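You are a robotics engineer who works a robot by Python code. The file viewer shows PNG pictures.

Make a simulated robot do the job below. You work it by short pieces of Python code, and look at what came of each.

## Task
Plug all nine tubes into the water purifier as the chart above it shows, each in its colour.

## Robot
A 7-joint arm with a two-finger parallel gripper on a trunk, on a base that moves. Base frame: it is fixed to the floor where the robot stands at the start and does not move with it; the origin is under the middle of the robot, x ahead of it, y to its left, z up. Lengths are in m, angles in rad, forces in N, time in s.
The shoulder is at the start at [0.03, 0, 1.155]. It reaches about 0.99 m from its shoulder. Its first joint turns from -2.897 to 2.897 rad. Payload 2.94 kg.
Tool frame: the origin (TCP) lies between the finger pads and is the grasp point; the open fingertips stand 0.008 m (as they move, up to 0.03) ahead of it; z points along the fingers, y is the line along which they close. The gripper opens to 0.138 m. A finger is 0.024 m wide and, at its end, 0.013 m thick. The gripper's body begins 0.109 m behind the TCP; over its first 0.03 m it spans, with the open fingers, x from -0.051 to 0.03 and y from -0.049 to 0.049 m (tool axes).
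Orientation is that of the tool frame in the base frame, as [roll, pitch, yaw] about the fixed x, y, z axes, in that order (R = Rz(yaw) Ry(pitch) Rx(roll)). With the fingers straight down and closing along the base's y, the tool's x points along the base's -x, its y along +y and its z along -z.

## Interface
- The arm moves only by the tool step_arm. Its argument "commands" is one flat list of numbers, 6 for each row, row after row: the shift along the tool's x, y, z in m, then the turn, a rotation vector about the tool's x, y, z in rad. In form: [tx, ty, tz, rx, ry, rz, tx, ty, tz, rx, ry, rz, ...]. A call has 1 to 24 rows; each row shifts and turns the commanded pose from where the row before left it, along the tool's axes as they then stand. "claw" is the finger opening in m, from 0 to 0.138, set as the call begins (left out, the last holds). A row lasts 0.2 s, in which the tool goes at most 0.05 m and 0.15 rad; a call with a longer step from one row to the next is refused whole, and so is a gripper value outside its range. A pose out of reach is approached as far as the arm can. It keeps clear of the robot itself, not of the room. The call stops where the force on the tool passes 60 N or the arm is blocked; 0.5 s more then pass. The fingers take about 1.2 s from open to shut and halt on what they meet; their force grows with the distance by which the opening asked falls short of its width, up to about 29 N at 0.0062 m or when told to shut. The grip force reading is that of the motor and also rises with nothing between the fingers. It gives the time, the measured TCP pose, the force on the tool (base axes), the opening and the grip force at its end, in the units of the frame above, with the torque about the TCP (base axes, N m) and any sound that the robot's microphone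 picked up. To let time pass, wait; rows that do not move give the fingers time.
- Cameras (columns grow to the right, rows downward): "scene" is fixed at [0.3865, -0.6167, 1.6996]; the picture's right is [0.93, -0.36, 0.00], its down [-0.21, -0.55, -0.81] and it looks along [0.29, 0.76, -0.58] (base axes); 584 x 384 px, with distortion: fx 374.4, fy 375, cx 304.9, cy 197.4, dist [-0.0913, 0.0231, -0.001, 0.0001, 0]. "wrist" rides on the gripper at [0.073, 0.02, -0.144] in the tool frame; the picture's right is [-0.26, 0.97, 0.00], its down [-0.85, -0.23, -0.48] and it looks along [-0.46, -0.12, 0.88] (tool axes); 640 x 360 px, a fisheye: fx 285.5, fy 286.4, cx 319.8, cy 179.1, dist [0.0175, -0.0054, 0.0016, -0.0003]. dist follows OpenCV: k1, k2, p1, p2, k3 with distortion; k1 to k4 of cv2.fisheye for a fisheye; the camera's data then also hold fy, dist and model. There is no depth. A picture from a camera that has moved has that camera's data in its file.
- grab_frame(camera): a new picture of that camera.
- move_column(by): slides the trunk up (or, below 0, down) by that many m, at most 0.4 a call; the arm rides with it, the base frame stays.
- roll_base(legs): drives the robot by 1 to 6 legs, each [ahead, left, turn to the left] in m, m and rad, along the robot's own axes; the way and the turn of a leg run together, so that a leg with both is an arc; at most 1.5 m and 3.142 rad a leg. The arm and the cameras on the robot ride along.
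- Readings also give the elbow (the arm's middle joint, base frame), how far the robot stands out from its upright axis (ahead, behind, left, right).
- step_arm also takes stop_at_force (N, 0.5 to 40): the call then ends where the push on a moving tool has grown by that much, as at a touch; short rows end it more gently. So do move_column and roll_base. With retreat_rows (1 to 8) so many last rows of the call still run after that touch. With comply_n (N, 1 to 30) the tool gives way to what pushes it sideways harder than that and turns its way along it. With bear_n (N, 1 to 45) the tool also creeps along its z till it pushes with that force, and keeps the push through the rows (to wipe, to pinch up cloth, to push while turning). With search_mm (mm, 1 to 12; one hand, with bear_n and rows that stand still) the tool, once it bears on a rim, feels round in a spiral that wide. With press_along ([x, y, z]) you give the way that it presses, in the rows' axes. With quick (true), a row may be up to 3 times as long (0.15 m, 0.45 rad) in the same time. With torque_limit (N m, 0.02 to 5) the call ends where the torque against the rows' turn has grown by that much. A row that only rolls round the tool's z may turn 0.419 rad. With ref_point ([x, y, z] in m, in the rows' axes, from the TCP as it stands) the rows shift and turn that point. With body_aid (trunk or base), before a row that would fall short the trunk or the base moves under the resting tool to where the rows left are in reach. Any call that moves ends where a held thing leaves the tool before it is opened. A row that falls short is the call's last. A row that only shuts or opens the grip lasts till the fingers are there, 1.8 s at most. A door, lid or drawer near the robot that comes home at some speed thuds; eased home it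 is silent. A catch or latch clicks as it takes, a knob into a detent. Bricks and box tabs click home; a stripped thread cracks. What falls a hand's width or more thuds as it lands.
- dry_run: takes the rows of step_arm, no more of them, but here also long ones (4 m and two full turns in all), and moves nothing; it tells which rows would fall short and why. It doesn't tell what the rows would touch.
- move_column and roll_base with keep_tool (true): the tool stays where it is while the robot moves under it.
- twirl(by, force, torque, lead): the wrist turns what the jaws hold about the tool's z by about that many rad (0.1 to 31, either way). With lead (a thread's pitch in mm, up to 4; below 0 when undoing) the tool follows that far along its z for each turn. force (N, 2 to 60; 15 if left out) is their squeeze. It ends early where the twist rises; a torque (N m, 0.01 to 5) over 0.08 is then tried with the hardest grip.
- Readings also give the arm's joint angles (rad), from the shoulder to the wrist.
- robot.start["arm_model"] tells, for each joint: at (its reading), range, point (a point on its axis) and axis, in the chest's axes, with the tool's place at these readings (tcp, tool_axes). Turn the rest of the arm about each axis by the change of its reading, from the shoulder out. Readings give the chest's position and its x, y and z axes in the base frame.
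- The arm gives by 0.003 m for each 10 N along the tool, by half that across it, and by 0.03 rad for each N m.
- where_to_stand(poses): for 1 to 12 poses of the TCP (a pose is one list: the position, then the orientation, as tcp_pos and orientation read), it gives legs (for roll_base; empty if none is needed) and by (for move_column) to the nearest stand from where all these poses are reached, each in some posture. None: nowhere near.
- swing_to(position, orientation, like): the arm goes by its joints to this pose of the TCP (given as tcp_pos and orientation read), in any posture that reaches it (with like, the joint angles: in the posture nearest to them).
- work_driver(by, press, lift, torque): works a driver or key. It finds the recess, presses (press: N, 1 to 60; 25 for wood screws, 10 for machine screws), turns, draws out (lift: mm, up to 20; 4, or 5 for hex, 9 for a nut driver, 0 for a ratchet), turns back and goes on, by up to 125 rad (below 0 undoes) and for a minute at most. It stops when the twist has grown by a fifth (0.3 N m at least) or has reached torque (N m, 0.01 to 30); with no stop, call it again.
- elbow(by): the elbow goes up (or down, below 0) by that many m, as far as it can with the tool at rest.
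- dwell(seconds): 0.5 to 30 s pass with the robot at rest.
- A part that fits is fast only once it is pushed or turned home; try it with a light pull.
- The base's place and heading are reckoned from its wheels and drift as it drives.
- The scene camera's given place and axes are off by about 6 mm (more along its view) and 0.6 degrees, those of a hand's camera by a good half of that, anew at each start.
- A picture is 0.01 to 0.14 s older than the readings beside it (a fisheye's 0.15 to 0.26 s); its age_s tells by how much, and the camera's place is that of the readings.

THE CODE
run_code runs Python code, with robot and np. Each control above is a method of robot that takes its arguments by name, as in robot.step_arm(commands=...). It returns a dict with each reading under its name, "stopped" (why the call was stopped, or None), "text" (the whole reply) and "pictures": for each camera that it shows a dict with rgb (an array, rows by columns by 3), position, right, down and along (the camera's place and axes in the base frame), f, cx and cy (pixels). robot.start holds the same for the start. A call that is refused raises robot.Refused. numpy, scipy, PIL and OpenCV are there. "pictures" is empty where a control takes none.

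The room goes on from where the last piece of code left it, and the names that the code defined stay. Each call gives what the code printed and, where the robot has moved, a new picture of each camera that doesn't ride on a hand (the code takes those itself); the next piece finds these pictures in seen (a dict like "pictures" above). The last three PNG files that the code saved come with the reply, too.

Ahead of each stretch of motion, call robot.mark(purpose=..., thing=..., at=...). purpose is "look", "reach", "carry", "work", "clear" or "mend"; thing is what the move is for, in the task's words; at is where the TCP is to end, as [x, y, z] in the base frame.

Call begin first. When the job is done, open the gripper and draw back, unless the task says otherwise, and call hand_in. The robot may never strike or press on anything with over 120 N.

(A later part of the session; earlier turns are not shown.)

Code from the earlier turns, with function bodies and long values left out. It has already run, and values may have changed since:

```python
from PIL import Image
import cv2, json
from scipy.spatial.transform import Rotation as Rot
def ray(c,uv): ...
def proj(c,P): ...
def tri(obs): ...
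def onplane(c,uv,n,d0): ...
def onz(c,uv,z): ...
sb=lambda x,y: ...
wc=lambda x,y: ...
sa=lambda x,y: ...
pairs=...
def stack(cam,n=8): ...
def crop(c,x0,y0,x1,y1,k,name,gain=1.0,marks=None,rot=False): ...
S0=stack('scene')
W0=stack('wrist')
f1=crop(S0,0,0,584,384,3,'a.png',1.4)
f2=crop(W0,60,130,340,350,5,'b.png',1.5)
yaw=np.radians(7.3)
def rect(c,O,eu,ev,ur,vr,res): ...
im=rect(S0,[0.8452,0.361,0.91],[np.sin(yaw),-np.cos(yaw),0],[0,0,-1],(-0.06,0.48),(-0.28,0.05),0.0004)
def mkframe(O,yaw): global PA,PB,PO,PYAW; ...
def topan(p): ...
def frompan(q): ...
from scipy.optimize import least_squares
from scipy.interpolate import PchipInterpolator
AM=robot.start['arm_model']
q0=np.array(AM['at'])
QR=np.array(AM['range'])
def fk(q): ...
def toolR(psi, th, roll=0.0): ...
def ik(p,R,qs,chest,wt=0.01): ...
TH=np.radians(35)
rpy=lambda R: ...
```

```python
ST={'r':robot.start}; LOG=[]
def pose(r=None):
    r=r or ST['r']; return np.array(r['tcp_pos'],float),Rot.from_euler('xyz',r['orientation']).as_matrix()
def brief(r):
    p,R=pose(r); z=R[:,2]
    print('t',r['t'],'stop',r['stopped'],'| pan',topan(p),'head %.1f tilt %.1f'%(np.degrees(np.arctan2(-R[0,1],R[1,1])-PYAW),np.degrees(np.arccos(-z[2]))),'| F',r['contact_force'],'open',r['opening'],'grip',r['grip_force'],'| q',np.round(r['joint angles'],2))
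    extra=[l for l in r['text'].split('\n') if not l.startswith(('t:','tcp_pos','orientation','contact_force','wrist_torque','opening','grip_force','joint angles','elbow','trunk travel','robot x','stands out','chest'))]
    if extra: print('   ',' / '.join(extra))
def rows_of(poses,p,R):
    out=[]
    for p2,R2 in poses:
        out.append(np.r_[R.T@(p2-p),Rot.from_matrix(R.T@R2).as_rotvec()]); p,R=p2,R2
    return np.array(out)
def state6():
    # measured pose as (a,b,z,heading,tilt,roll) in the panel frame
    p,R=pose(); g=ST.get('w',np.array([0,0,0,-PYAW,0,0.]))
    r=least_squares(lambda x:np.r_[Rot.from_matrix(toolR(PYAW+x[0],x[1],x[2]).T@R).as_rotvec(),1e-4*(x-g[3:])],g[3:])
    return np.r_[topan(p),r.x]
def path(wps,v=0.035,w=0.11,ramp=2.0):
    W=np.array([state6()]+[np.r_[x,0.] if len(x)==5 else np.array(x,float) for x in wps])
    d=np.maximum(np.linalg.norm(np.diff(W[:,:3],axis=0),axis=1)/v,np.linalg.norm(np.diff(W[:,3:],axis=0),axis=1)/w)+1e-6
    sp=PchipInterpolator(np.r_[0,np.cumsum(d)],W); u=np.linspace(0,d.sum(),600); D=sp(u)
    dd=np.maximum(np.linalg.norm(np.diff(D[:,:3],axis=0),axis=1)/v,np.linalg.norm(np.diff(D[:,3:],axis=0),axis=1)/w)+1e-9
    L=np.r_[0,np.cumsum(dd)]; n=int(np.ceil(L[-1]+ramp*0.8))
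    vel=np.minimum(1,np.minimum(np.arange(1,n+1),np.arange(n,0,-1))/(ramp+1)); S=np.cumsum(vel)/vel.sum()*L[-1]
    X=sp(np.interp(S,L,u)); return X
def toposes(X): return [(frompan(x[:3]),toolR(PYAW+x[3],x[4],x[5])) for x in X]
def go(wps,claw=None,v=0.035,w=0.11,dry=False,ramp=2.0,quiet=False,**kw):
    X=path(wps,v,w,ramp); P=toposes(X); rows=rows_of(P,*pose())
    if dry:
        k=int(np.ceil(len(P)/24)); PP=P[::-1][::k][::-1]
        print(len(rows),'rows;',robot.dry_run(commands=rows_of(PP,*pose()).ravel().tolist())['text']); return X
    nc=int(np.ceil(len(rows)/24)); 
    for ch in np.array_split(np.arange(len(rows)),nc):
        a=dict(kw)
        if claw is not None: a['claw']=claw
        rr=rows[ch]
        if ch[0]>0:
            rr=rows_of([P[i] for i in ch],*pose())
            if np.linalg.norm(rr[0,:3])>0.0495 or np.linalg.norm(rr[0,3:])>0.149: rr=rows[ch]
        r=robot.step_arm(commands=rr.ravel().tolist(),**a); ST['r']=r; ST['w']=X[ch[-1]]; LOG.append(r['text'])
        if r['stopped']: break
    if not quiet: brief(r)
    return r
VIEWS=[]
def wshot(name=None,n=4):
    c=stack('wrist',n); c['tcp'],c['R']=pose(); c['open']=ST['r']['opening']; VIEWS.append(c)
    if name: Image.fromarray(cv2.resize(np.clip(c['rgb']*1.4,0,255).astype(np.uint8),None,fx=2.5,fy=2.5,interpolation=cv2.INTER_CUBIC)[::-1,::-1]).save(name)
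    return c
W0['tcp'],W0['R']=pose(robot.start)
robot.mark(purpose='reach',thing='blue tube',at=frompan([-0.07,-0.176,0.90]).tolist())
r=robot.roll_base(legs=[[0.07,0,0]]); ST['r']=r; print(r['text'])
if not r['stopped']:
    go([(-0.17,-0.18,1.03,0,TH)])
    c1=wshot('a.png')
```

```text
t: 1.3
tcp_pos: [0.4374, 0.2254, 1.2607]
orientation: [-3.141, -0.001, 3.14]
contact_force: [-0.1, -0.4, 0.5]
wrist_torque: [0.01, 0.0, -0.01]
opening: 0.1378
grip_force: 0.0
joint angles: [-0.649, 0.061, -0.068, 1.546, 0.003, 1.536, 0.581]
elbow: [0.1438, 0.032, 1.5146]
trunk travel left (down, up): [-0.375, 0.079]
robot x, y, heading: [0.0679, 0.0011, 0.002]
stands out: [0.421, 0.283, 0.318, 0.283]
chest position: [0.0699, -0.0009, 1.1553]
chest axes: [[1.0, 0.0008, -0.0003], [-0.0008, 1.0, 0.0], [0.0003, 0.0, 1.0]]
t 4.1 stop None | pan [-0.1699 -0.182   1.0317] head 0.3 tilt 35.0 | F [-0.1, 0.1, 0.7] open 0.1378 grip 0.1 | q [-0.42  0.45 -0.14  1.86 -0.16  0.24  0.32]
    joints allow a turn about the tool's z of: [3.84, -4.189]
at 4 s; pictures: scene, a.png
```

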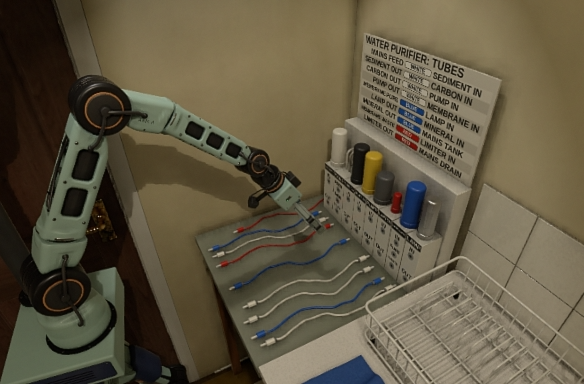

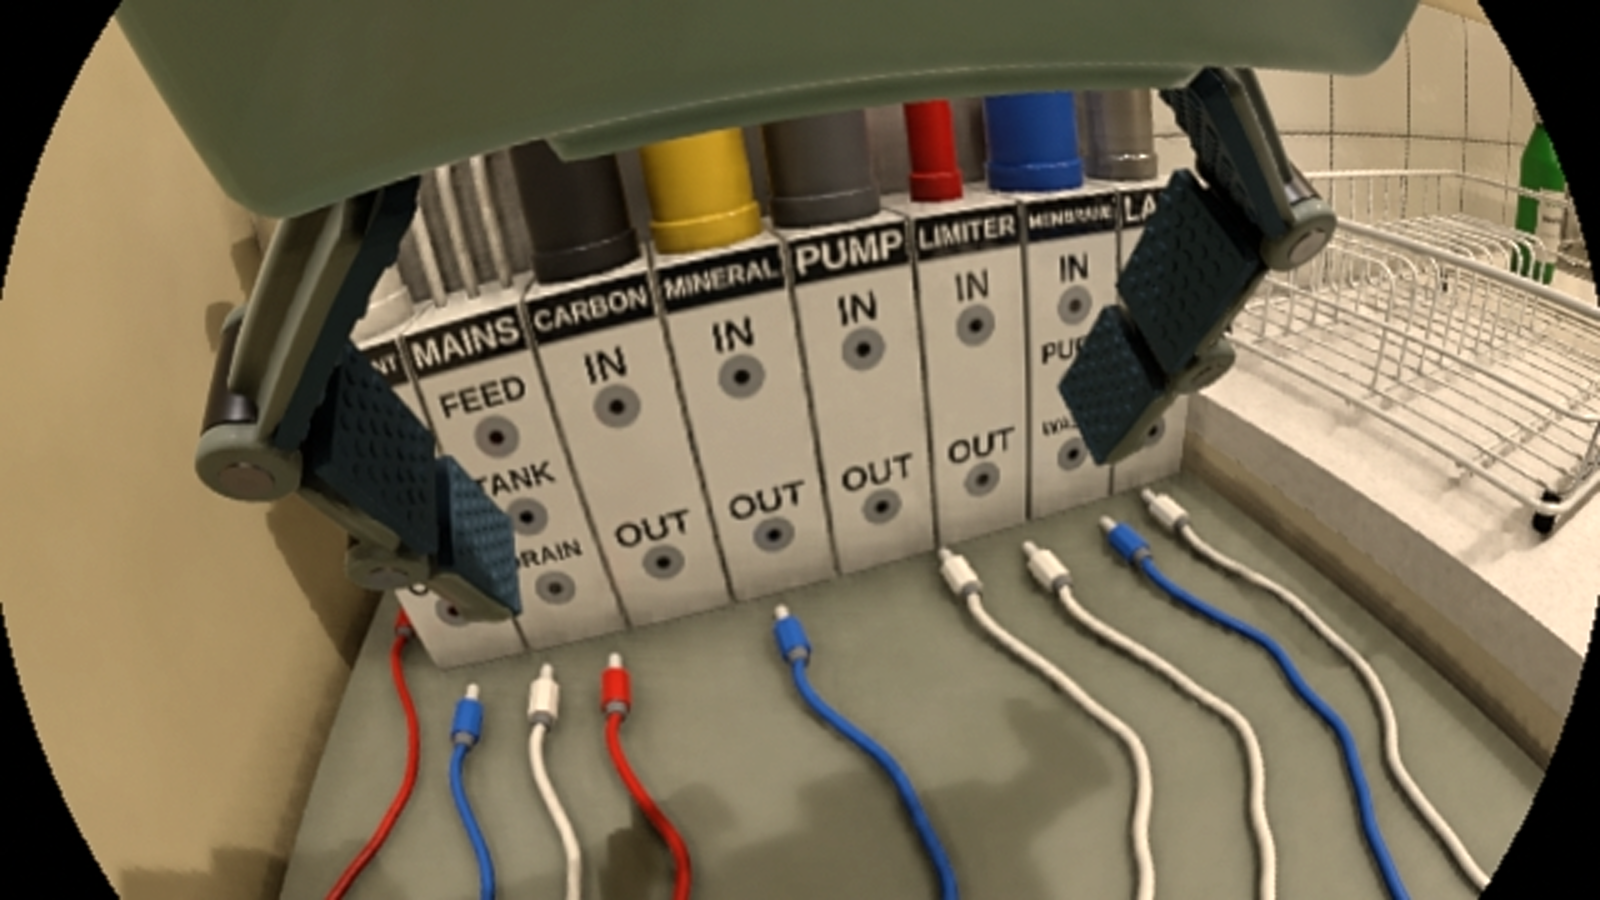

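```python
PORTS=[f'{i}{r}' for i in range(1,9) for r in ('BMT' if i in (2,7) else 'BT')]
def port_local(n,pitch=0.06,row=0.045): return np.array([0,-(int(n[0])-1)*pitch,'BMT'.index(n[1])*row])
def rot_uv(x,y,k=2.5): return (639-((x+.5)/k-.5),359-((y+.5)/k-.5))
def darkcentre(c,uv,rad=4.5,it=4):
    g=cv2.resize(c['rgb'].astype(np.float32).mean(2),None,fx=4,fy=4,interpolation=cv2.INTER_CUBIC)
    u,v=(uv[0]+.5)*4-.5,(uv[1]+.5)*4-.5; R_=int(rad*4)+2
    for _ in range(it):
        x0,y0=int(u)-R_,int(v)-R_
        if x0<0 or y0<0 or x0+2*R_+2>g.shape[1] or y0+2*R_+2>g.shape[0]: return None
        p=g[y0:y0+2*R_+2,x0:x0+2*R_+2]; Y,X=np.mgrid[y0:y0+2*R_+2,x0:x0+2*R_+2]; m=(X-u)**2+(Y-v)**2<(rad*4)**2
        lo=p[m].min(); hi=np.percentile(p[m],75); w_=np.clip(lo+(hi-lo)*0.6-p,0,None)*m
        u,v=(w_*X).sum()/w_.sum(),(w_*Y).sum()/w_.sum()
    return np.array([(u+.5)/4-.5,(v+.5)/4-.5])
o1={'2T':(496,437),'2M':(526,517),'2B':(555,588),'3T':(617,407),'3B':(663,562),'4T':(741,376),'4B':(773,535),'5T':(863,348),'5B':(881,507),'6T':(975,326),'6B':(982,479),'7T':(1074,305),'7B':(1073,454)}
c1['ports']={k:darkcentre(c1,rot_uv(*v)) for k,v in o1.items()}
W0['ports']={k:darkcentre(W0,wc(*pairs[n][1]),2.5) for k,n in {'1B':'p1out','2B':'p2c','3B':'p3','4B':'p4','5B':'p5','6B':'p6','7B':'p7','8B':'p8','1T':'p1in','2M':'p2b','7M':'p7b'}.items()}
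def fitpanel(views,free_pitch=False):
    def f(x):
        Rz=Rot.from_euler('z',x[3]).as_matrix(); e=[]
        for c in views:
            for k,uv in c['ports'].items():
                P=x[:3]+Rz@port_local(k,*(x[4:6] if free_pitch else (0.06,0.045))); e+=list(proj(c,P)[0]-uv)
        return np.array(e)
    r=least_squares(f,[0.845,0.361,0.91,0.127]+([0.06,0.045] if free_pitch else [])); return r.x,np.sqrt(np.mean(r.fun**2))
print(fitpanel([c1])); print(fitpanel([W0])); print(fitpanel([c1,W0],True))
print(c1['position'],c1['R'].T@(np.array(c1['position'])-c1['tcp']),np.array([c1['right'],c1['down'],c1['along']])@c1['R'])
print(W0['R'].T@(np.array(W0['position'])-W0['tcp']),np.array([W0['right'],W0['down'],W0['along']])@W0['R'])
g=crop(c1,240,70,420,180,8,'a.png',1.5,rot=True)
def topdown(c,ar,br,z,res=0.0002,name=None,gain=1.5,grid=0.01):
    # picture of the plane z seen from above: up = toward the panel, left = left
    im=rect(c,frompan([ar[1],br[1],z]),-PB,-PA,(0,br[1]-br[0]),(0,ar[1]-ar[0]),res)
    im=np.clip(im*gain,0,255).astype(np.uint8)
    for a in np.arange(np.ceil(ar[0]/grid),ar[1]/grid)*grid:
        y=int(round((ar[1]-a)/res)); cv2.line(im,(0,y),(8,y),(0,255,0),1); cv2.putText(im,'%d'%round(a*1000),(10,y+4),0,0.35,(0,255,0),1)
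    for b in np.arange(np.ceil(br[0]/grid),br[1]/grid)*grid:
        x=int(round((br[1]-b)/res)); cv2.line(im,(x,0),(x,8),(0,255,0),1); cv2.putText(im,'%d'%round(b*1000),(x-14,20),0,0.35,(0,255,0),1)
    if name: Image.fromarray(im).save(name)
    return im
a_=topdown(c1,(-0.11,0.01),(-0.22,-0.14),0.879); b_=topdown(W0,(-0.11,0.01),(-0.22,-0.14),0.879); c_=topdown(S0,(-0.11,0.01),(-0.22,-0.14),0.879)
Image.fromarray(np.hstack([a_,b_,c_])).save('b.png')
a_=topdown(W0,(-0.46,-0.34),(-0.12,0.02),0.879); c_=topdown(S0,(-0.46,-0.34),(-0.12,0.02),0.879)
Image.fromarray(np.hstack([a_,c_])).save('c.png')
```

```text
(array([0.8444, 0.3573, 0.9012, 0.1387]), np.float64(0.07968609878649034))
(array([0.8463, 0.3582, 0.9061, 0.1383]), np.float64(0.0476159460332414))
(array([0.854 , 0.3625, 0.8956, 0.1383, 0.0616, 0.046 ]), np.float64(0.5863440626781592))
[0.5557 0.1607 1.1091] [ 0.0726  0.0209 -0.1451] [[-0.262   0.9651 -0.0002]
 [-0.8487 -0.2306 -0.4761]
 [-0.4596 -0.1244  0.8794]]
[ 0.0738  0.0194 -0.145 ] [[-0.2595  0.9658  0.0003]
 [-0.8494 -0.228  -0.4758]
 [-0.4595 -0.1237  0.8795]]
at 4 s; pictures: a.png, b.png, c.png
```

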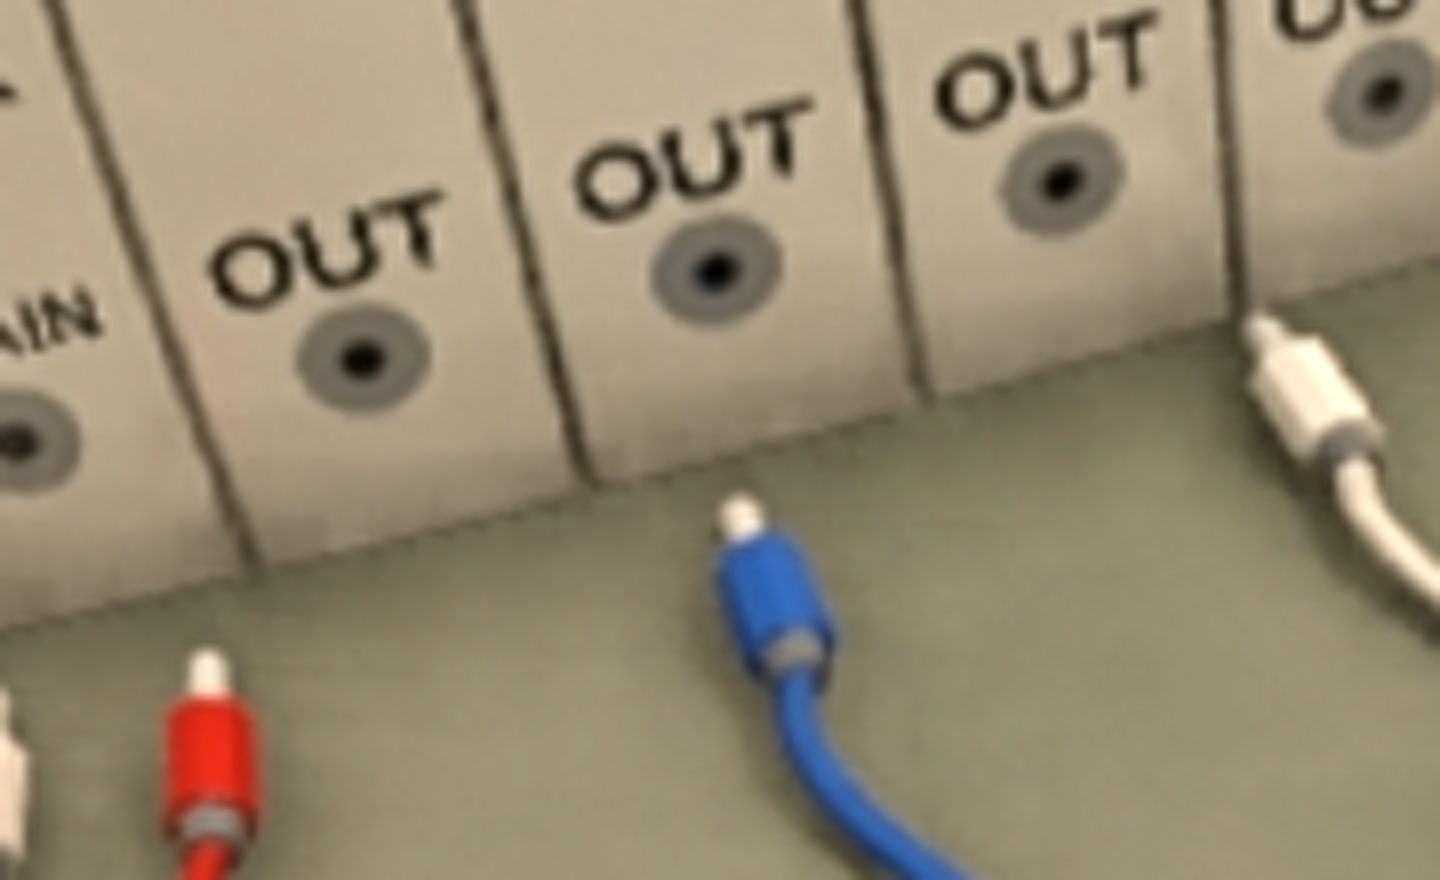

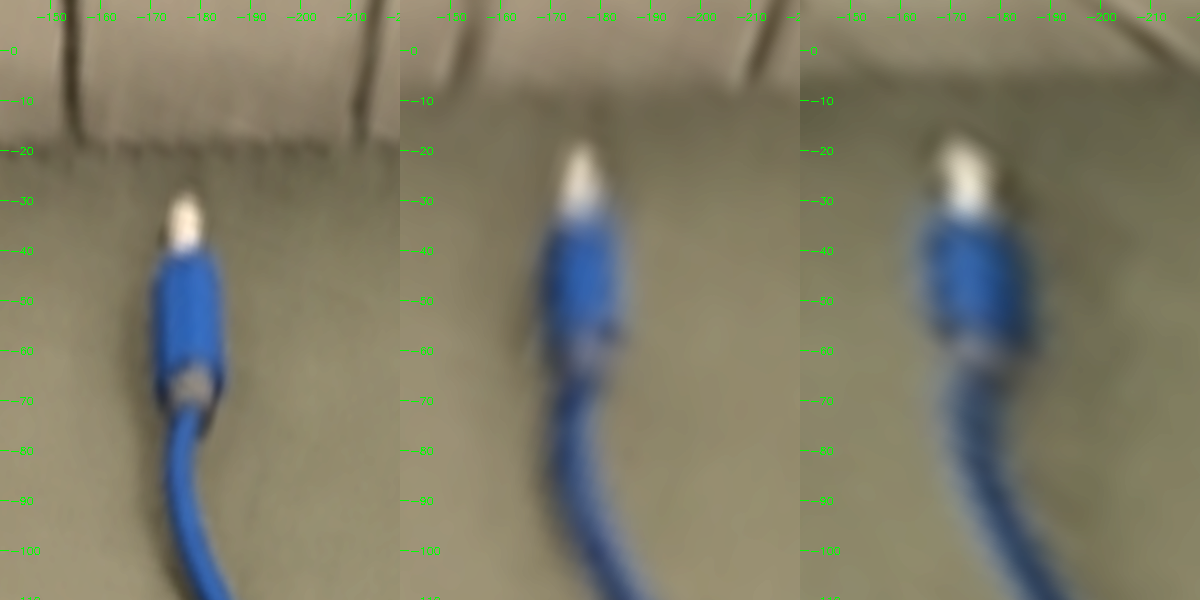

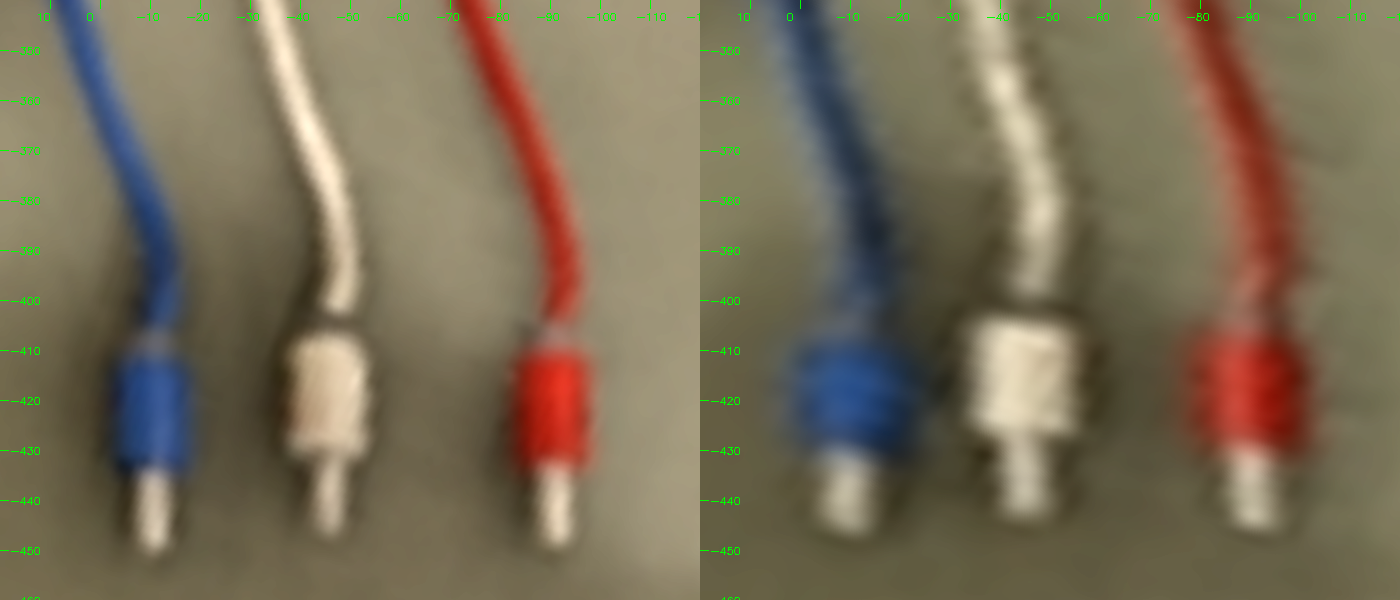

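```python
mkframe([0.8445,0.3575],0.1385); ZB=0.903
print(topan(onz(c1,[g(740,515),g(790,640)],0.9012-0.035+0.007)))
robot.mark(purpose='reach',thing='blue tube',at=frompan([-0.07,-0.176,0.90]).tolist())
go([(-0.10,-0.177,0.935,0,TH)],claw=0.034,v=0.025)
c2=wshot('a.png'); print(fitpanel([c1]))
def tp(c,P): return proj(c,c['tcp']+np.array(P)@c['R'].T)
crop(c2,220,80,420,260,7,'b.png',1.8,rot=True,marks=tp(c2,[[x,y,0.03] for x in (-0.012,0.012) for y in (-0.017,0.017)]))
crop(c1,150,90,480,260,5,'c.png',2.2,rot=True,marks=tp(c1,[[x,y,0.008] for x in (-0.012,0.012) for y in (-0.069,0.069)]))
```

```text
[[ 0.0153 -0.175   0.8732]
 [ 0.0592 -0.1734  0.8732]]
t 5.9 stop None | pan [-0.0984 -0.1765  0.9359] head -0.4 tilt 35.0 | F [-0.4, 0.7, 0.9] open 0.0339 grip 0.1 | q [-0.37  0.77 -0.12  1.62 -0.14  0.15  0.31]
    joints allow a turn about the tool's z of: [3.84, -4.189]
(array([0.8444, 0.3573, 0.9012, 0.1387]), np.float64(0.07968609878649034))
at 6 s; pictures: scene, a.png, b.png, c.png
```

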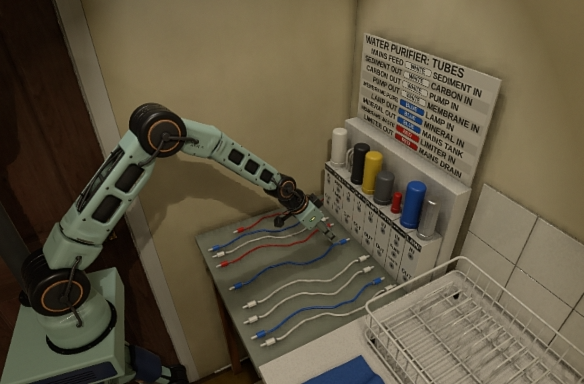

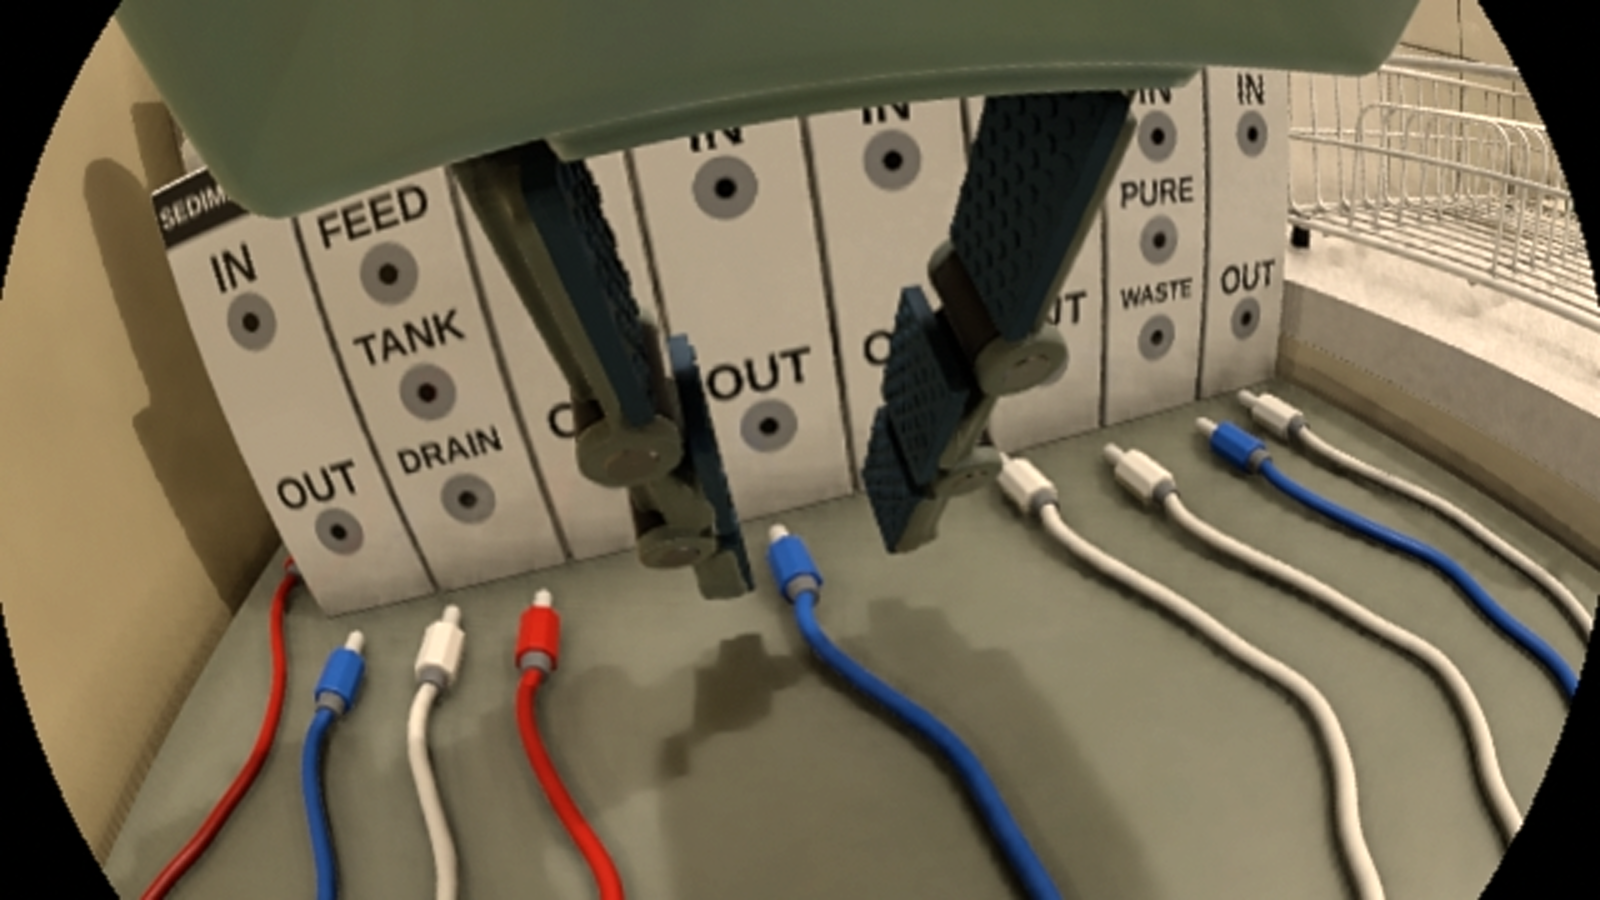

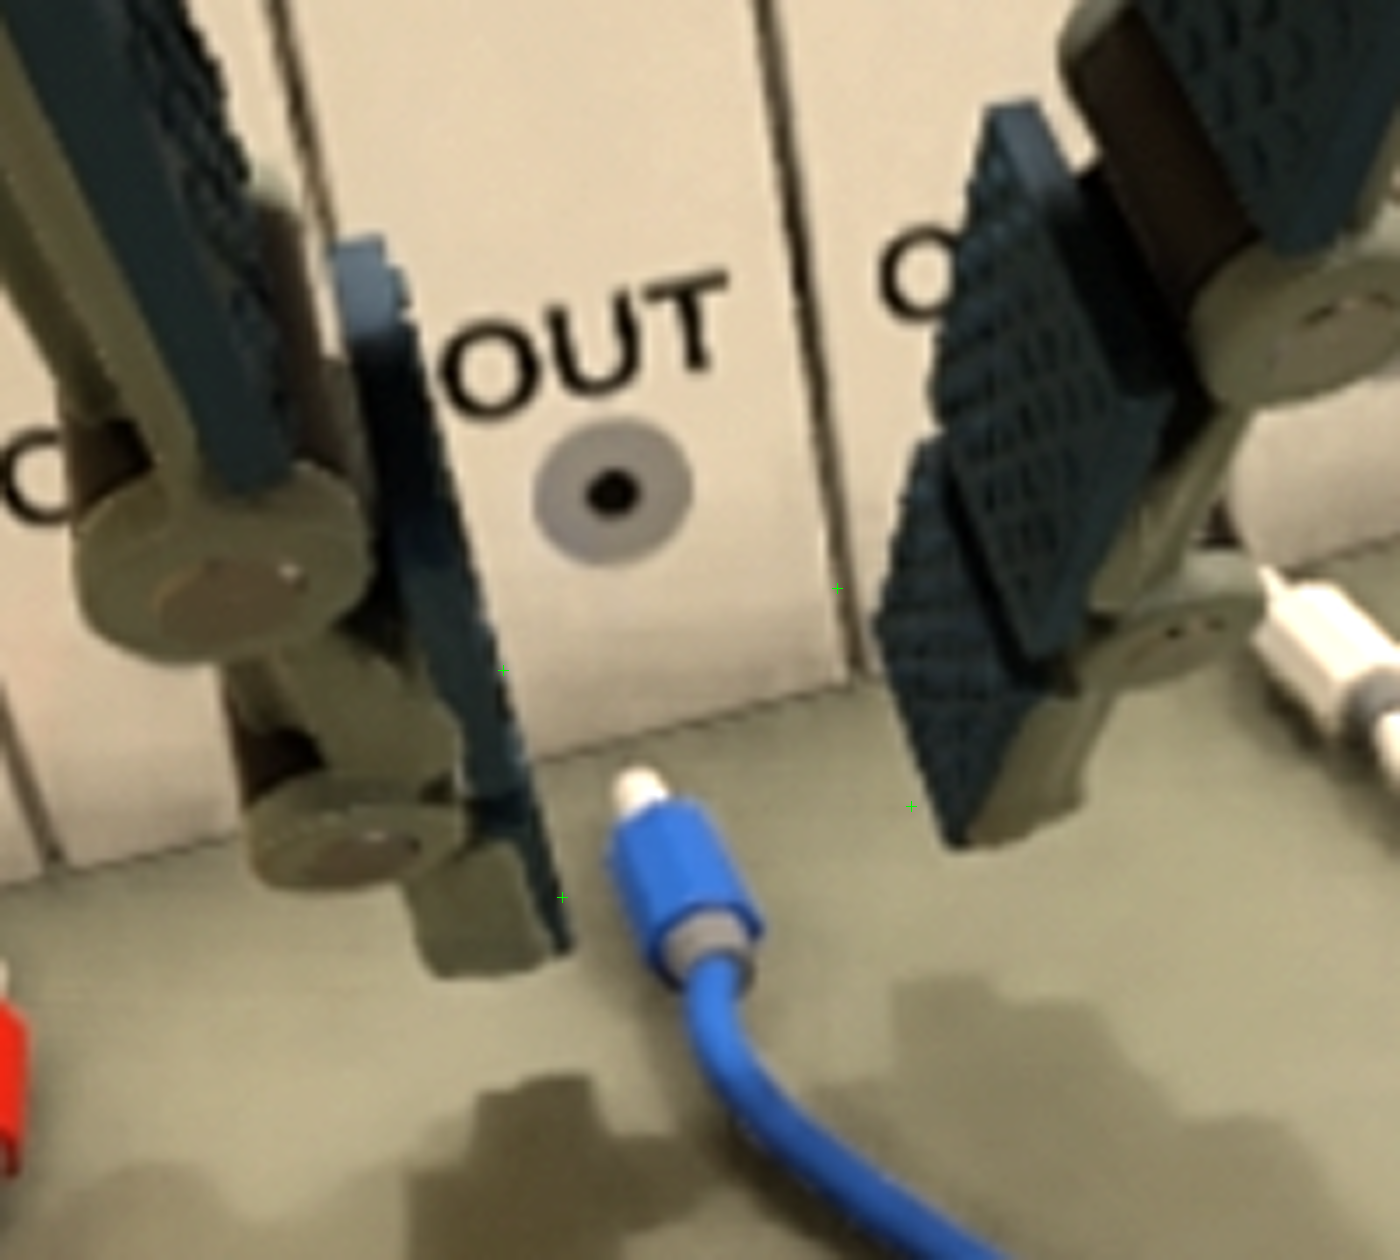

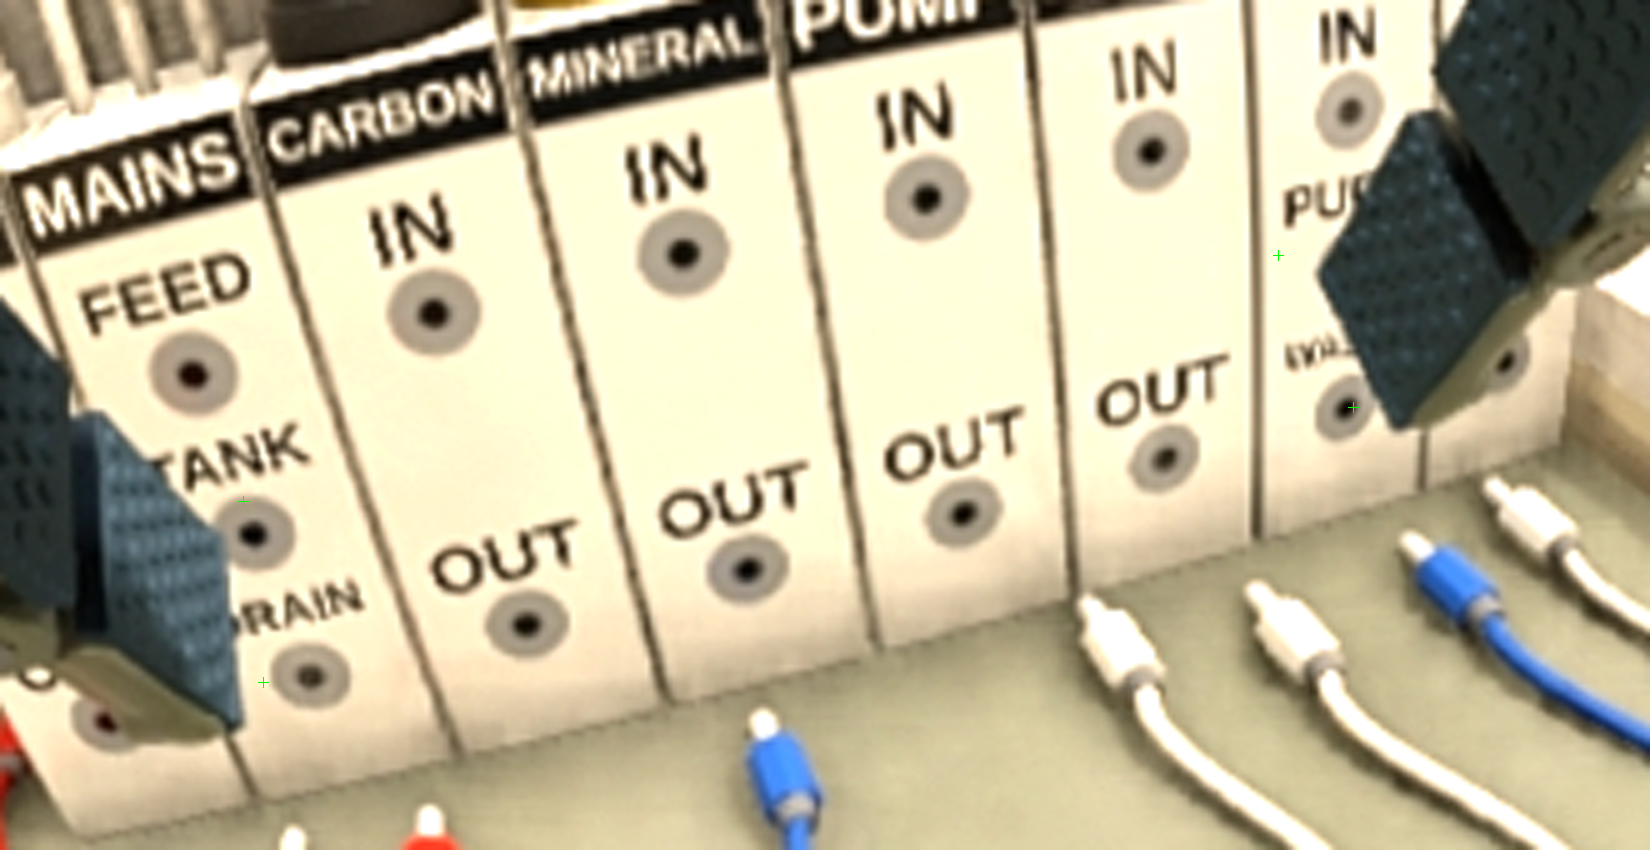

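```python
def cropmap(x0,y0,x1,y1,k,rot=True):
    if rot: return lambda x,y:(x1-1-((x+.5)/k-.5),y1-1-((y+.5)/k-.5))
    return lambda x,y:((x+.5)/k-.5+x0,(y+.5)/k-.5+y0)
o2={'1T':(251,322),'1B':(338,532),'2T':(388,273),'2M':(427,392),'2B':(467,499),'4T':(725,187),'4B':(768,426),'5T':(892,160),'7T':(1157,136),'7M':(1158,240),'7B':(1156,337),'8T':(1252,134),'8B':(1245,318)}
c2['ports']={k:darkcentre(c2,rot_uv(*v),5) for k,v in o2.items()}
print(fitpanel([c2]))
def pnp(c):
    # camera pose in the port frame (origin 1B)
    R0=np.array([c['right'],c['down'],c['along']]); Rz=Rot.from_euler('z',PYAW).as_matrix()
    ks=list(c['ports']); P=np.array([port_local(k) for k in ks]); U=np.array([c['ports'][k] for k in ks])
    def cam(x):
        d=dict(c); R=R0@Rz@Rot.from_rotvec(x[3:]).as_matrix().T; d['right'],d['down'],d['along']=R; d['position']=x[:3]; return d
    r=least_squares(lambda x:(proj(cam(x),P)-U).ravel(),np.r_[topan(np.array(c['position']))-[0,0,ZB],0,0,0])
    return cam(r.x),r.x,np.sqrt(np.mean(r.fun**2))
for c in (W0,c1,c2):
    d,x,e=pnp(c); print(x[:3],np.degrees(x[3:]),e,'reported',topan(np.array(c['position'])))
d1=pnp(c1)[0]; d2=pnp(c2)[0]
m1=cropmap(150,90,480,260,5); m2=cropmap(220,80,420,260,7)
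print('panel foot',onplane(d2,[rot_uv(335,615),rot_uv(437,590),rot_uv(570,560),m2(855,682),rot_uv(1103,427),rot_uv(1200,398)],[1,0,0],0))
print('plug tip',tri([(d1,m1(763,722)),(d2,m2(637,785))]),'collar',tri([(d1,m1(797,818)),(d2,m2(713,968))]))
# camera in the tool frame from the pad corners
CR=np.mean([np.array([c['right'],c['down'],c['along']])@c['R'] for c in (W0,c1,c2)],0); u_,_,v_=np.linalg.svd(CR); CR=u_@v_
def toolcam(off,rv=(0,0,0)):
    d=dict(c2); R=CR@Rot.from_rotvec(rv).as_matrix().T; d['right'],d['down'],d['along']=R; d['position']=np.array(off); return d
obs=[(m1(1318,272),-1,-1,0),(m1(1400,430),1,-1,0),(m1(222,537),-1,1,0),(m1(243,728),1,1,0),(m2(875,622),-1,-1,1),(m2(948,848),1,-1,1),(m2(574,950),1,1,1)]
def f(x):
    d=toolcam(x[:3]); e=[]
    for uv,sx,sy,j in obs:
        e+=list(proj(d,[sx*x[4],sy*((0.1378,0.0339)[j]/2+x[5]),(0.008,x[3])[j]])[0]-uv)
    return np.r_[e,x[5]*300]
r=least_squares(f,[0.073,0.02,-0.144,0.03,0.012,0]); print(r.x,r.fun.round(1))
```

```text
(array([0.8474, 0.3564, 0.8995, 0.1366]), np.float64(0.19951928966167473))
[-0.5599 -0.0347  0.4995] [-0.0908 -0.0626 -0.096 ] 0.04403454535681999 reported [-0.5581 -0.0359  1.4067]
[-0.3124 -0.1547  0.2091] [-0.0029  0.2392 -0.0244] 0.06150310495257672 reported [-0.3132 -0.155   1.1091]
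[-0.2438 -0.1532  0.1146] [-0.0967  0.2019  0.0079] 0.1011158676953165 reported [-0.2418 -0.1548  1.0133]
panel foot [[ 0.      0.0222 -0.0381]
 [ 0.     -0.0309 -0.0369]
 [ 0.     -0.0908 -0.0371]
 [ 0.     -0.2101 -0.0386]
 [ 0.     -0.3308 -0.0383]
 [ 0.     -0.3917 -0.0372]]
plug tip (array([-0.0282, -0.1733, -0.028 ]), [0.0001838690474351586, 0.00018386904743518146]) collar (array([-0.0556, -0.175 , -0.0381]), [0.00029615838444358215, 0.00029615838444358795])
[ 0.0645  0.0205 -0.137   0.0287  0.0117  0.0002] [-0.3 -0.2  0.4 -0.2  0.1  0.2  0.2  0.3  0.3  0.  -0.5 -0.3 -0.1  0.2  0.1]
at 6 s; pictures: none, as the robot has not moved
```

```python
NOM=np.array([0.073,0.02,-0.144])
def rawpose(c):
    # tool pose: mean of the reading and of what the picture's data imply
    Rc=np.array([c['right'],c['down'],c['along']]); u_,_,v_=np.linalg.svd(Rc.T@CR+c['R']); R=u_@v_
    return (c['tcp']+np.array(c['position'])-R@NOMM)/2,R
NOMM=np.mean([c['R'].T@(np.array(c['position'])-c['tcp']) for c in (W0,c1,c2)],0); print(NOMM)
NOMM=np.array([0.073,0.02,-0.1445])
def camat(c,p,R,off=None,rv=None):
    off=OFF if off is None else off; rv=RV if rv is None else rv
    d=dict(c); Rc=CR@Rot.from_rotvec(rv).as_matrix().T@R.T; d['right'],d['down'],d['along']=Rc; d['position']=p+R@off; return d
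def bundle(views):
    RP=[rawpose(c) for c in views]
    def f(x):
        off,rv,pan,tz,hw=x[:3],x[3:6],x[6:10],x[10],x[11]; e=[]; Rz=Rot.from_euler('z',pan[3]).as_matrix()
        d=toolcam(off,rv)
        for uv,sx,sy,j in obs: e+=list((proj(d,[sx*hw,sy*((0.1378,0.0339)[j]/2),(0.008,tz)[j]])[0]-uv)/0.5)
        for i,c in enumerate(views):
            n=x[12+6*i:18+6*i]; p,R=RP[i]; d=camat(c,p+n[:3],R@Rot.from_rotvec(n[3:]).as_matrix(),off,rv)
            P=np.array([pan[:3]+Rz@port_local(k) for k in c['ports']]); e+=list(((proj(d,P)-np.array(list(c['ports'].values())))/0.15).ravel())
            e+=list(n[:3]/(0.003 if c is W0 else 0.0008))+list(n[3:]/0.0025)
        return np.r_[e,rv/0.006,(off-NOM)/0.006]
    x0=np.r_[0.0645,0.0205,-0.137,0,0,0,0.855,0.358,0.899,0.138,0.0287,0.012,np.zeros(6*len(views))]
    r=least_squares(f,x0,x_scale=0.001); return r
r=bundle([W0,c1,c2]); x=r.x; print(x[:12],x[12:].reshape(-1,6),np.sqrt(np.mean(r.fun**2)))
OFF,RV=x[:3].copy(),x[3:6].copy(); mkframe(x[6:8],x[9]); ZB=x[8]; ZT=ZB-0.0378
def locate(c,verbose=True):
    # tool pose in the base frame from the ports seen, with the readings as a weak prior
    p,R=rawpose(c); ks=list(c.get('ports',{}))
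    if len(ks)>=2:
        P=np.array([frompan(port_local(k)+[0,0,ZB]) for k in ks]); U=np.array([c['ports'][k] for k in ks])
        r=least_squares(lambda n:np.r_[((proj(camat(c,p+n[:3],R@Rot.from_rotvec(n[3:]).as_matrix()),P)-U)/0.2).ravel(),n[:3]/0.0012,n[3:]/0.003],np.zeros(6),x_scale=0.001,loss='soft_l1')
        n=r.x; p,R=p+n[:3],R@Rot.from_rotvec(n[3:]).as_matrix()
        if verbose: print('located by',len(ks),'ports, shift mm',(n[:3]*1000).round(1),'deg',np.degrees(n[3:]).round(2),'rms px %.2f'%(0.2*np.sqrt(np.mean(r.fun[:-6]**2))))
    c['p']=p; c['Rt']=R; c['cam']=camat(c,p,R); return c['cam']
for c in (W0,c1,c2): locate(c)
print('tcp',topan(c2['p']),'ZB',ZB)
ims=[topdown(c['cam'],(-0.10,0.01),(-0.21,-0.14),ZT+0.007) for c in (c2,c1,W0)]
Image.fromarray(np.hstack(ims)).save('a.png')
Image.fromarray(topdown(W0['cam'],(-0.47,-0.37),(-0.11,0.02),ZT+0.007,res=0.00012)).save('b.png')
```

```text
[ 0.0732  0.0203 -0.1453]
[ 0.064   0.0207 -0.1367  0.0013  0.0019  0.0018  0.8576  0.3582  0.8981  0.1367  0.0286  0.0117] [[ 0.0025  0.0009  0.0003  0.     -0.0011 -0.0005]
 [ 0.0015 -0.0003 -0.0007  0.0001  0.0011  0.0001]
 [-0.0017  0.0002  0.0007  0.0009  0.0006 -0.0001]] 0.5806528898717551
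located by 11 ports, shift mm [ 1.5  0.2 -0.1] deg [-0.05 -0.15 -0.08] rms px 0.05
located by 13 ports, shift mm [ 1.5 -0.3 -0.7] deg [0.01 0.06 0.  ] rms px 0.06
located by 13 ports, shift mm [-1.7  0.2  0.7] deg [ 0.05  0.03 -0.01] rms px 0.10
tcp [-0.1133 -0.1748  0.937 ] ZB 0.8980640703037994
at 6 s; pictures: a.png, b.png
```

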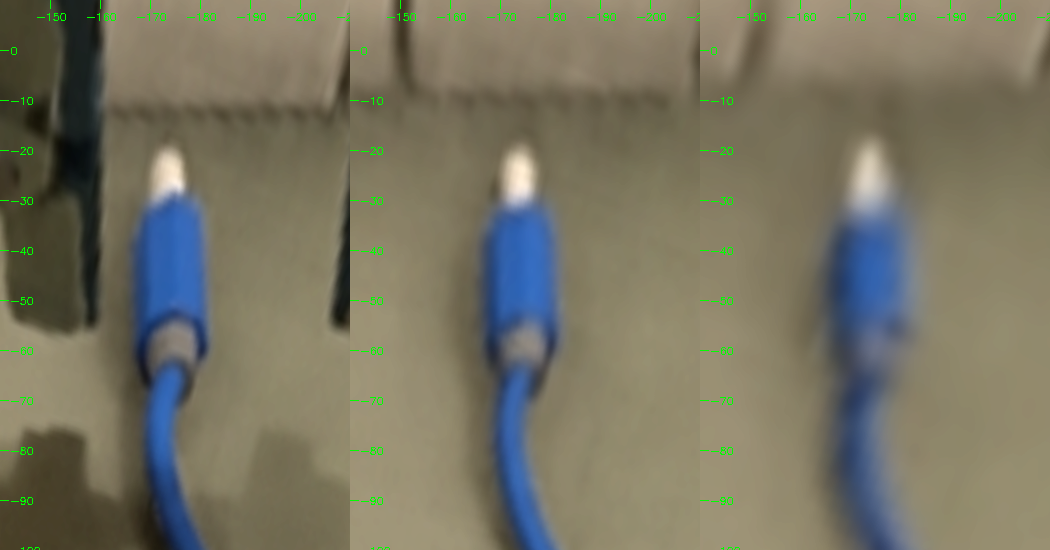

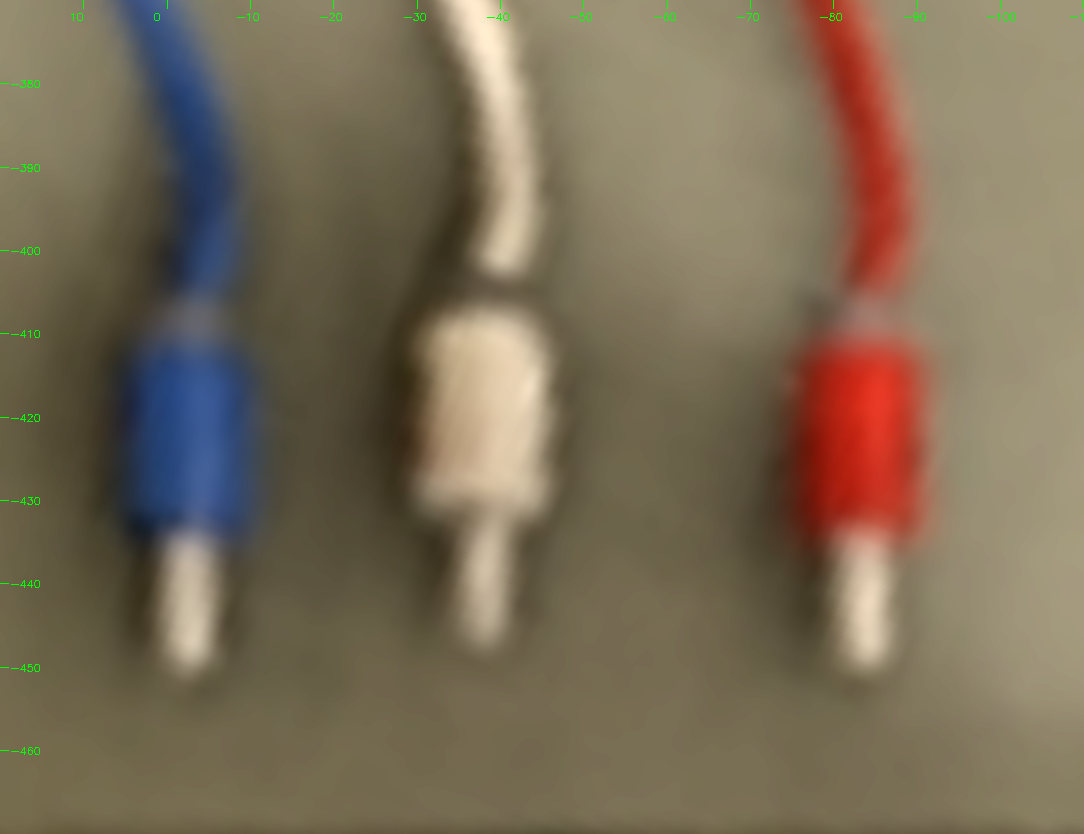

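```python
import time
TH=np.radians(30); TIPZ=0.0295; HW=0.012
def reading(r=None):
    r=r or ST['r']; return np.array(r['tcp_pos'],float),Rot.from_euler('xyz',r['orientation']).as_matrix()
def pose(r=None):
    if r is None and ST.get('est') is not None: return ST['est']
    return reading(r)
def blend(a,b,t=0.5):
    return a[0]*(1-t)+b[0]*t, a[1]@Rot.from_rotvec(t*Rot.from_matrix(a[1].T@b[1]).as_rotvec()).as_matrix()
def brief(r):
    p,R=reading(r); z=R[:,2]
    print('t',r['t'],'stop',r['stopped'],'| pan',topan(p),'head %.1f tilt %.1f'%(np.degrees(np.arctan2(-R[0,1],R[1,1])-PYAW),np.degrees(np.arccos(-z[2]))),'| F',r['contact_force'],'open',r['opening'],'grip',r['grip_force'],'| q',np.round(r['joint angles'],2),'chest z',r['chest position'][2])
    extra=[l for l in r['text'].split('\n') if not l.startswith(('t:','tcp_pos','orientation','contact_force','wrist_torque','opening','grip_force','joint angles','elbow','trunk travel','robot x','stands out','chest','joints allow'))]
    if extra: print('   ',' / '.join(extra))
def after(r,target=None):
    ST['r']=r; LOG.append(r['text']); rd=reading(r)
    ST['est']=blend(rd,target) if (target is not None and not r['stopped'] and np.linalg.norm(rd[0]-target[0])<0.005) else rd
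def go(wps,claw=None,v=0.035,w=0.11,dry=False,ramp=2.0,quiet=False,**kw):
    X=path(wps,v,w,ramp); P=toposes(X); rows=rows_of(P,*pose())
    if dry:
        k=int(np.ceil(len(P)/24)); PP=P[::-1][::k][::-1]
        print(len(rows),'rows;',robot.dry_run(commands=rows_of(PP,*pose()).ravel().tolist())['text']); return X
    for ch in np.array_split(np.arange(len(rows)),int(np.ceil(len(rows)/24))):
        a=dict(kw)
        if claw is not None: a['claw']=claw
        r=robot.step_arm(commands=rows[ch].ravel().tolist(),**a); ST['w']=X[ch[-1]]; after(r,P[ch[-1]])
        if r['stopped'] or np.linalg.norm(reading(r)[0]-P[ch[-1]][0])>0.02: break
    if not quiet: brief(r)
    return r
def findports(c,names=None,cam=None):
    cam=cam or camat(c,*rawpose(c)); out={}; g=c['rgb'].astype(float)
    for k in (names or PORTS):
        P=frompan(port_local(k)+[0,0,ZB]); uv=proj(cam,P)[0]
        if not (12<uv[0]<628 and 12<uv[1]<348): continue
        rad=np.linalg.norm(proj(cam,P+[0,0,0.0065])[0]-uv)
        q=darkcentre(c,uv,max(3,rad*1.1))
        if q is None or np.linalg.norm(q-uv)>6: continue
        q=darkcentre(c,q,max(2.5,rad*0.9))
        an=np.linspace(0,2*np.pi,16,endpoint=False)
        def ring(r_):
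            w_=(proj(cam,P+r_*(np.cos(an)[:,None]*PB+np.sin(an)[:,None]*np.array([0,0,1.])))-uv+q).astype(np.float32)
            return cv2.remap(c['rgb'],w_[None,:,0],w_[None,:,1],cv2.INTER_LINEAR)[0].astype(float)
        c0=ring(0.0005).mean(); r1=ring(0.0068); r2=ring(0.0125)
        if c0<0.6*r1.mean() and r1.mean(1).std()<0.13*r1.mean() and np.median(r2.mean(1))>1.15*r1.mean() and np.ptp(r1,axis=1).max()<0.45*r1.mean() and r1.mean()>45: out[k]=q
    return out
def wshot(name=None,n=4,use=True):
    c=stack('wrist',n); c['tcp'],c['R']=reading(); c['open']=ST['r']['opening']; VIEWS.append(c)
    c['ports']=findports(c); locate(c)
    if use: ST['est']=(c['p'],c['Rt']) if len(c['ports'])>=2 else blend(ST['est'],(c['p'],c['Rt']))
    if name: Image.fromarray(cv2.resize(np.clip(c['rgb']*1.4,0,255).astype(np.uint8),None,fx=2.2,fy=2.2,interpolation=cv2.INTER_CUBIC)[::-1,::-1]).save(name)
    return c
print(sorted(findports(c2)),sorted(findports(c1)))
ST['est']=(c2['p'],c2['Rt'])
def grasp_wp(face,psi,th=TH,gap=0.001,margin=0.0015):
    # face: (a,b) of the sleeve's front face on the table
    fwd=TIPZ*np.sin(th)+HW*np.cos(th)+margin
    return np.array([face[0]-fwd*np.cos(psi),face[1]-fwd*np.sin(psi),ZT+TIPZ*np.cos(th)+HW*np.sin(th)+gap,psi,th])
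G=grasp_wp((-0.0345,-0.1737),0.02); print(G)
robot.mark(purpose='reach',thing='blue tube',at=frompan(G[:3]).tolist())
go([G+[-0.008,0,0.026,0,0],G+[0,0,0.014,0,0]],v=0.02)
go([G+[0,0,-0.004,0,0]],v=0.003,ramp=0,stop_at_force=2.5)
c3=wshot('a.png'); print(topan(c3['p']),ZT)
```

```text
['1B', '1T', '2B', '2M', '2T', '4B', '4T', '5T', '7B', '7M', '7T', '8B', '8T'] ['2B', '2M', '2T', '3B', '3T', '4B', '4T', '5B', '5T', '6B', '6T', '7B', '7T', '8B']
[-0.0611 -0.1742  0.8928  0.02    0.5236]
t 7.3 stop None | pan [-0.0578 -0.1729  0.9056] head 1.4 tilt 30.3 | F [0.3, 0.0, -0.4] open 0.0339 grip 0.0 | q [-0.26  0.96 -0.    1.28 -0.14  0.37  0.22] chest z 1.1553
t 9.2 stop stopped in row 6: the force on the tool changed by as much as was asked; the commanded pose now lies on the row's line, as far along as the tool got | pan [-0.0606 -0.1749  0.8912] head 1.4 tilt 30.0 | F [0.1, -0.2, 0.4] open 0.0339 grip 0.1 | q [-0.26  0.98  0.    1.28 -0.14  0.36  0.21] chest z 1.1552
    stopped in row 6: the force on the tool changed by as much as was asked; the commanded pose now lies on the row's line, as far along as the tool got
located by 9 ports, shift mm [ 1.1  0.6 -0.2] deg [-0.07  0.01 -0.07] rms px 0.05
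[-0.0596 -0.1747  0.8919] 0.8602640703037994
at 9 s; pictures: scene, a.png
```

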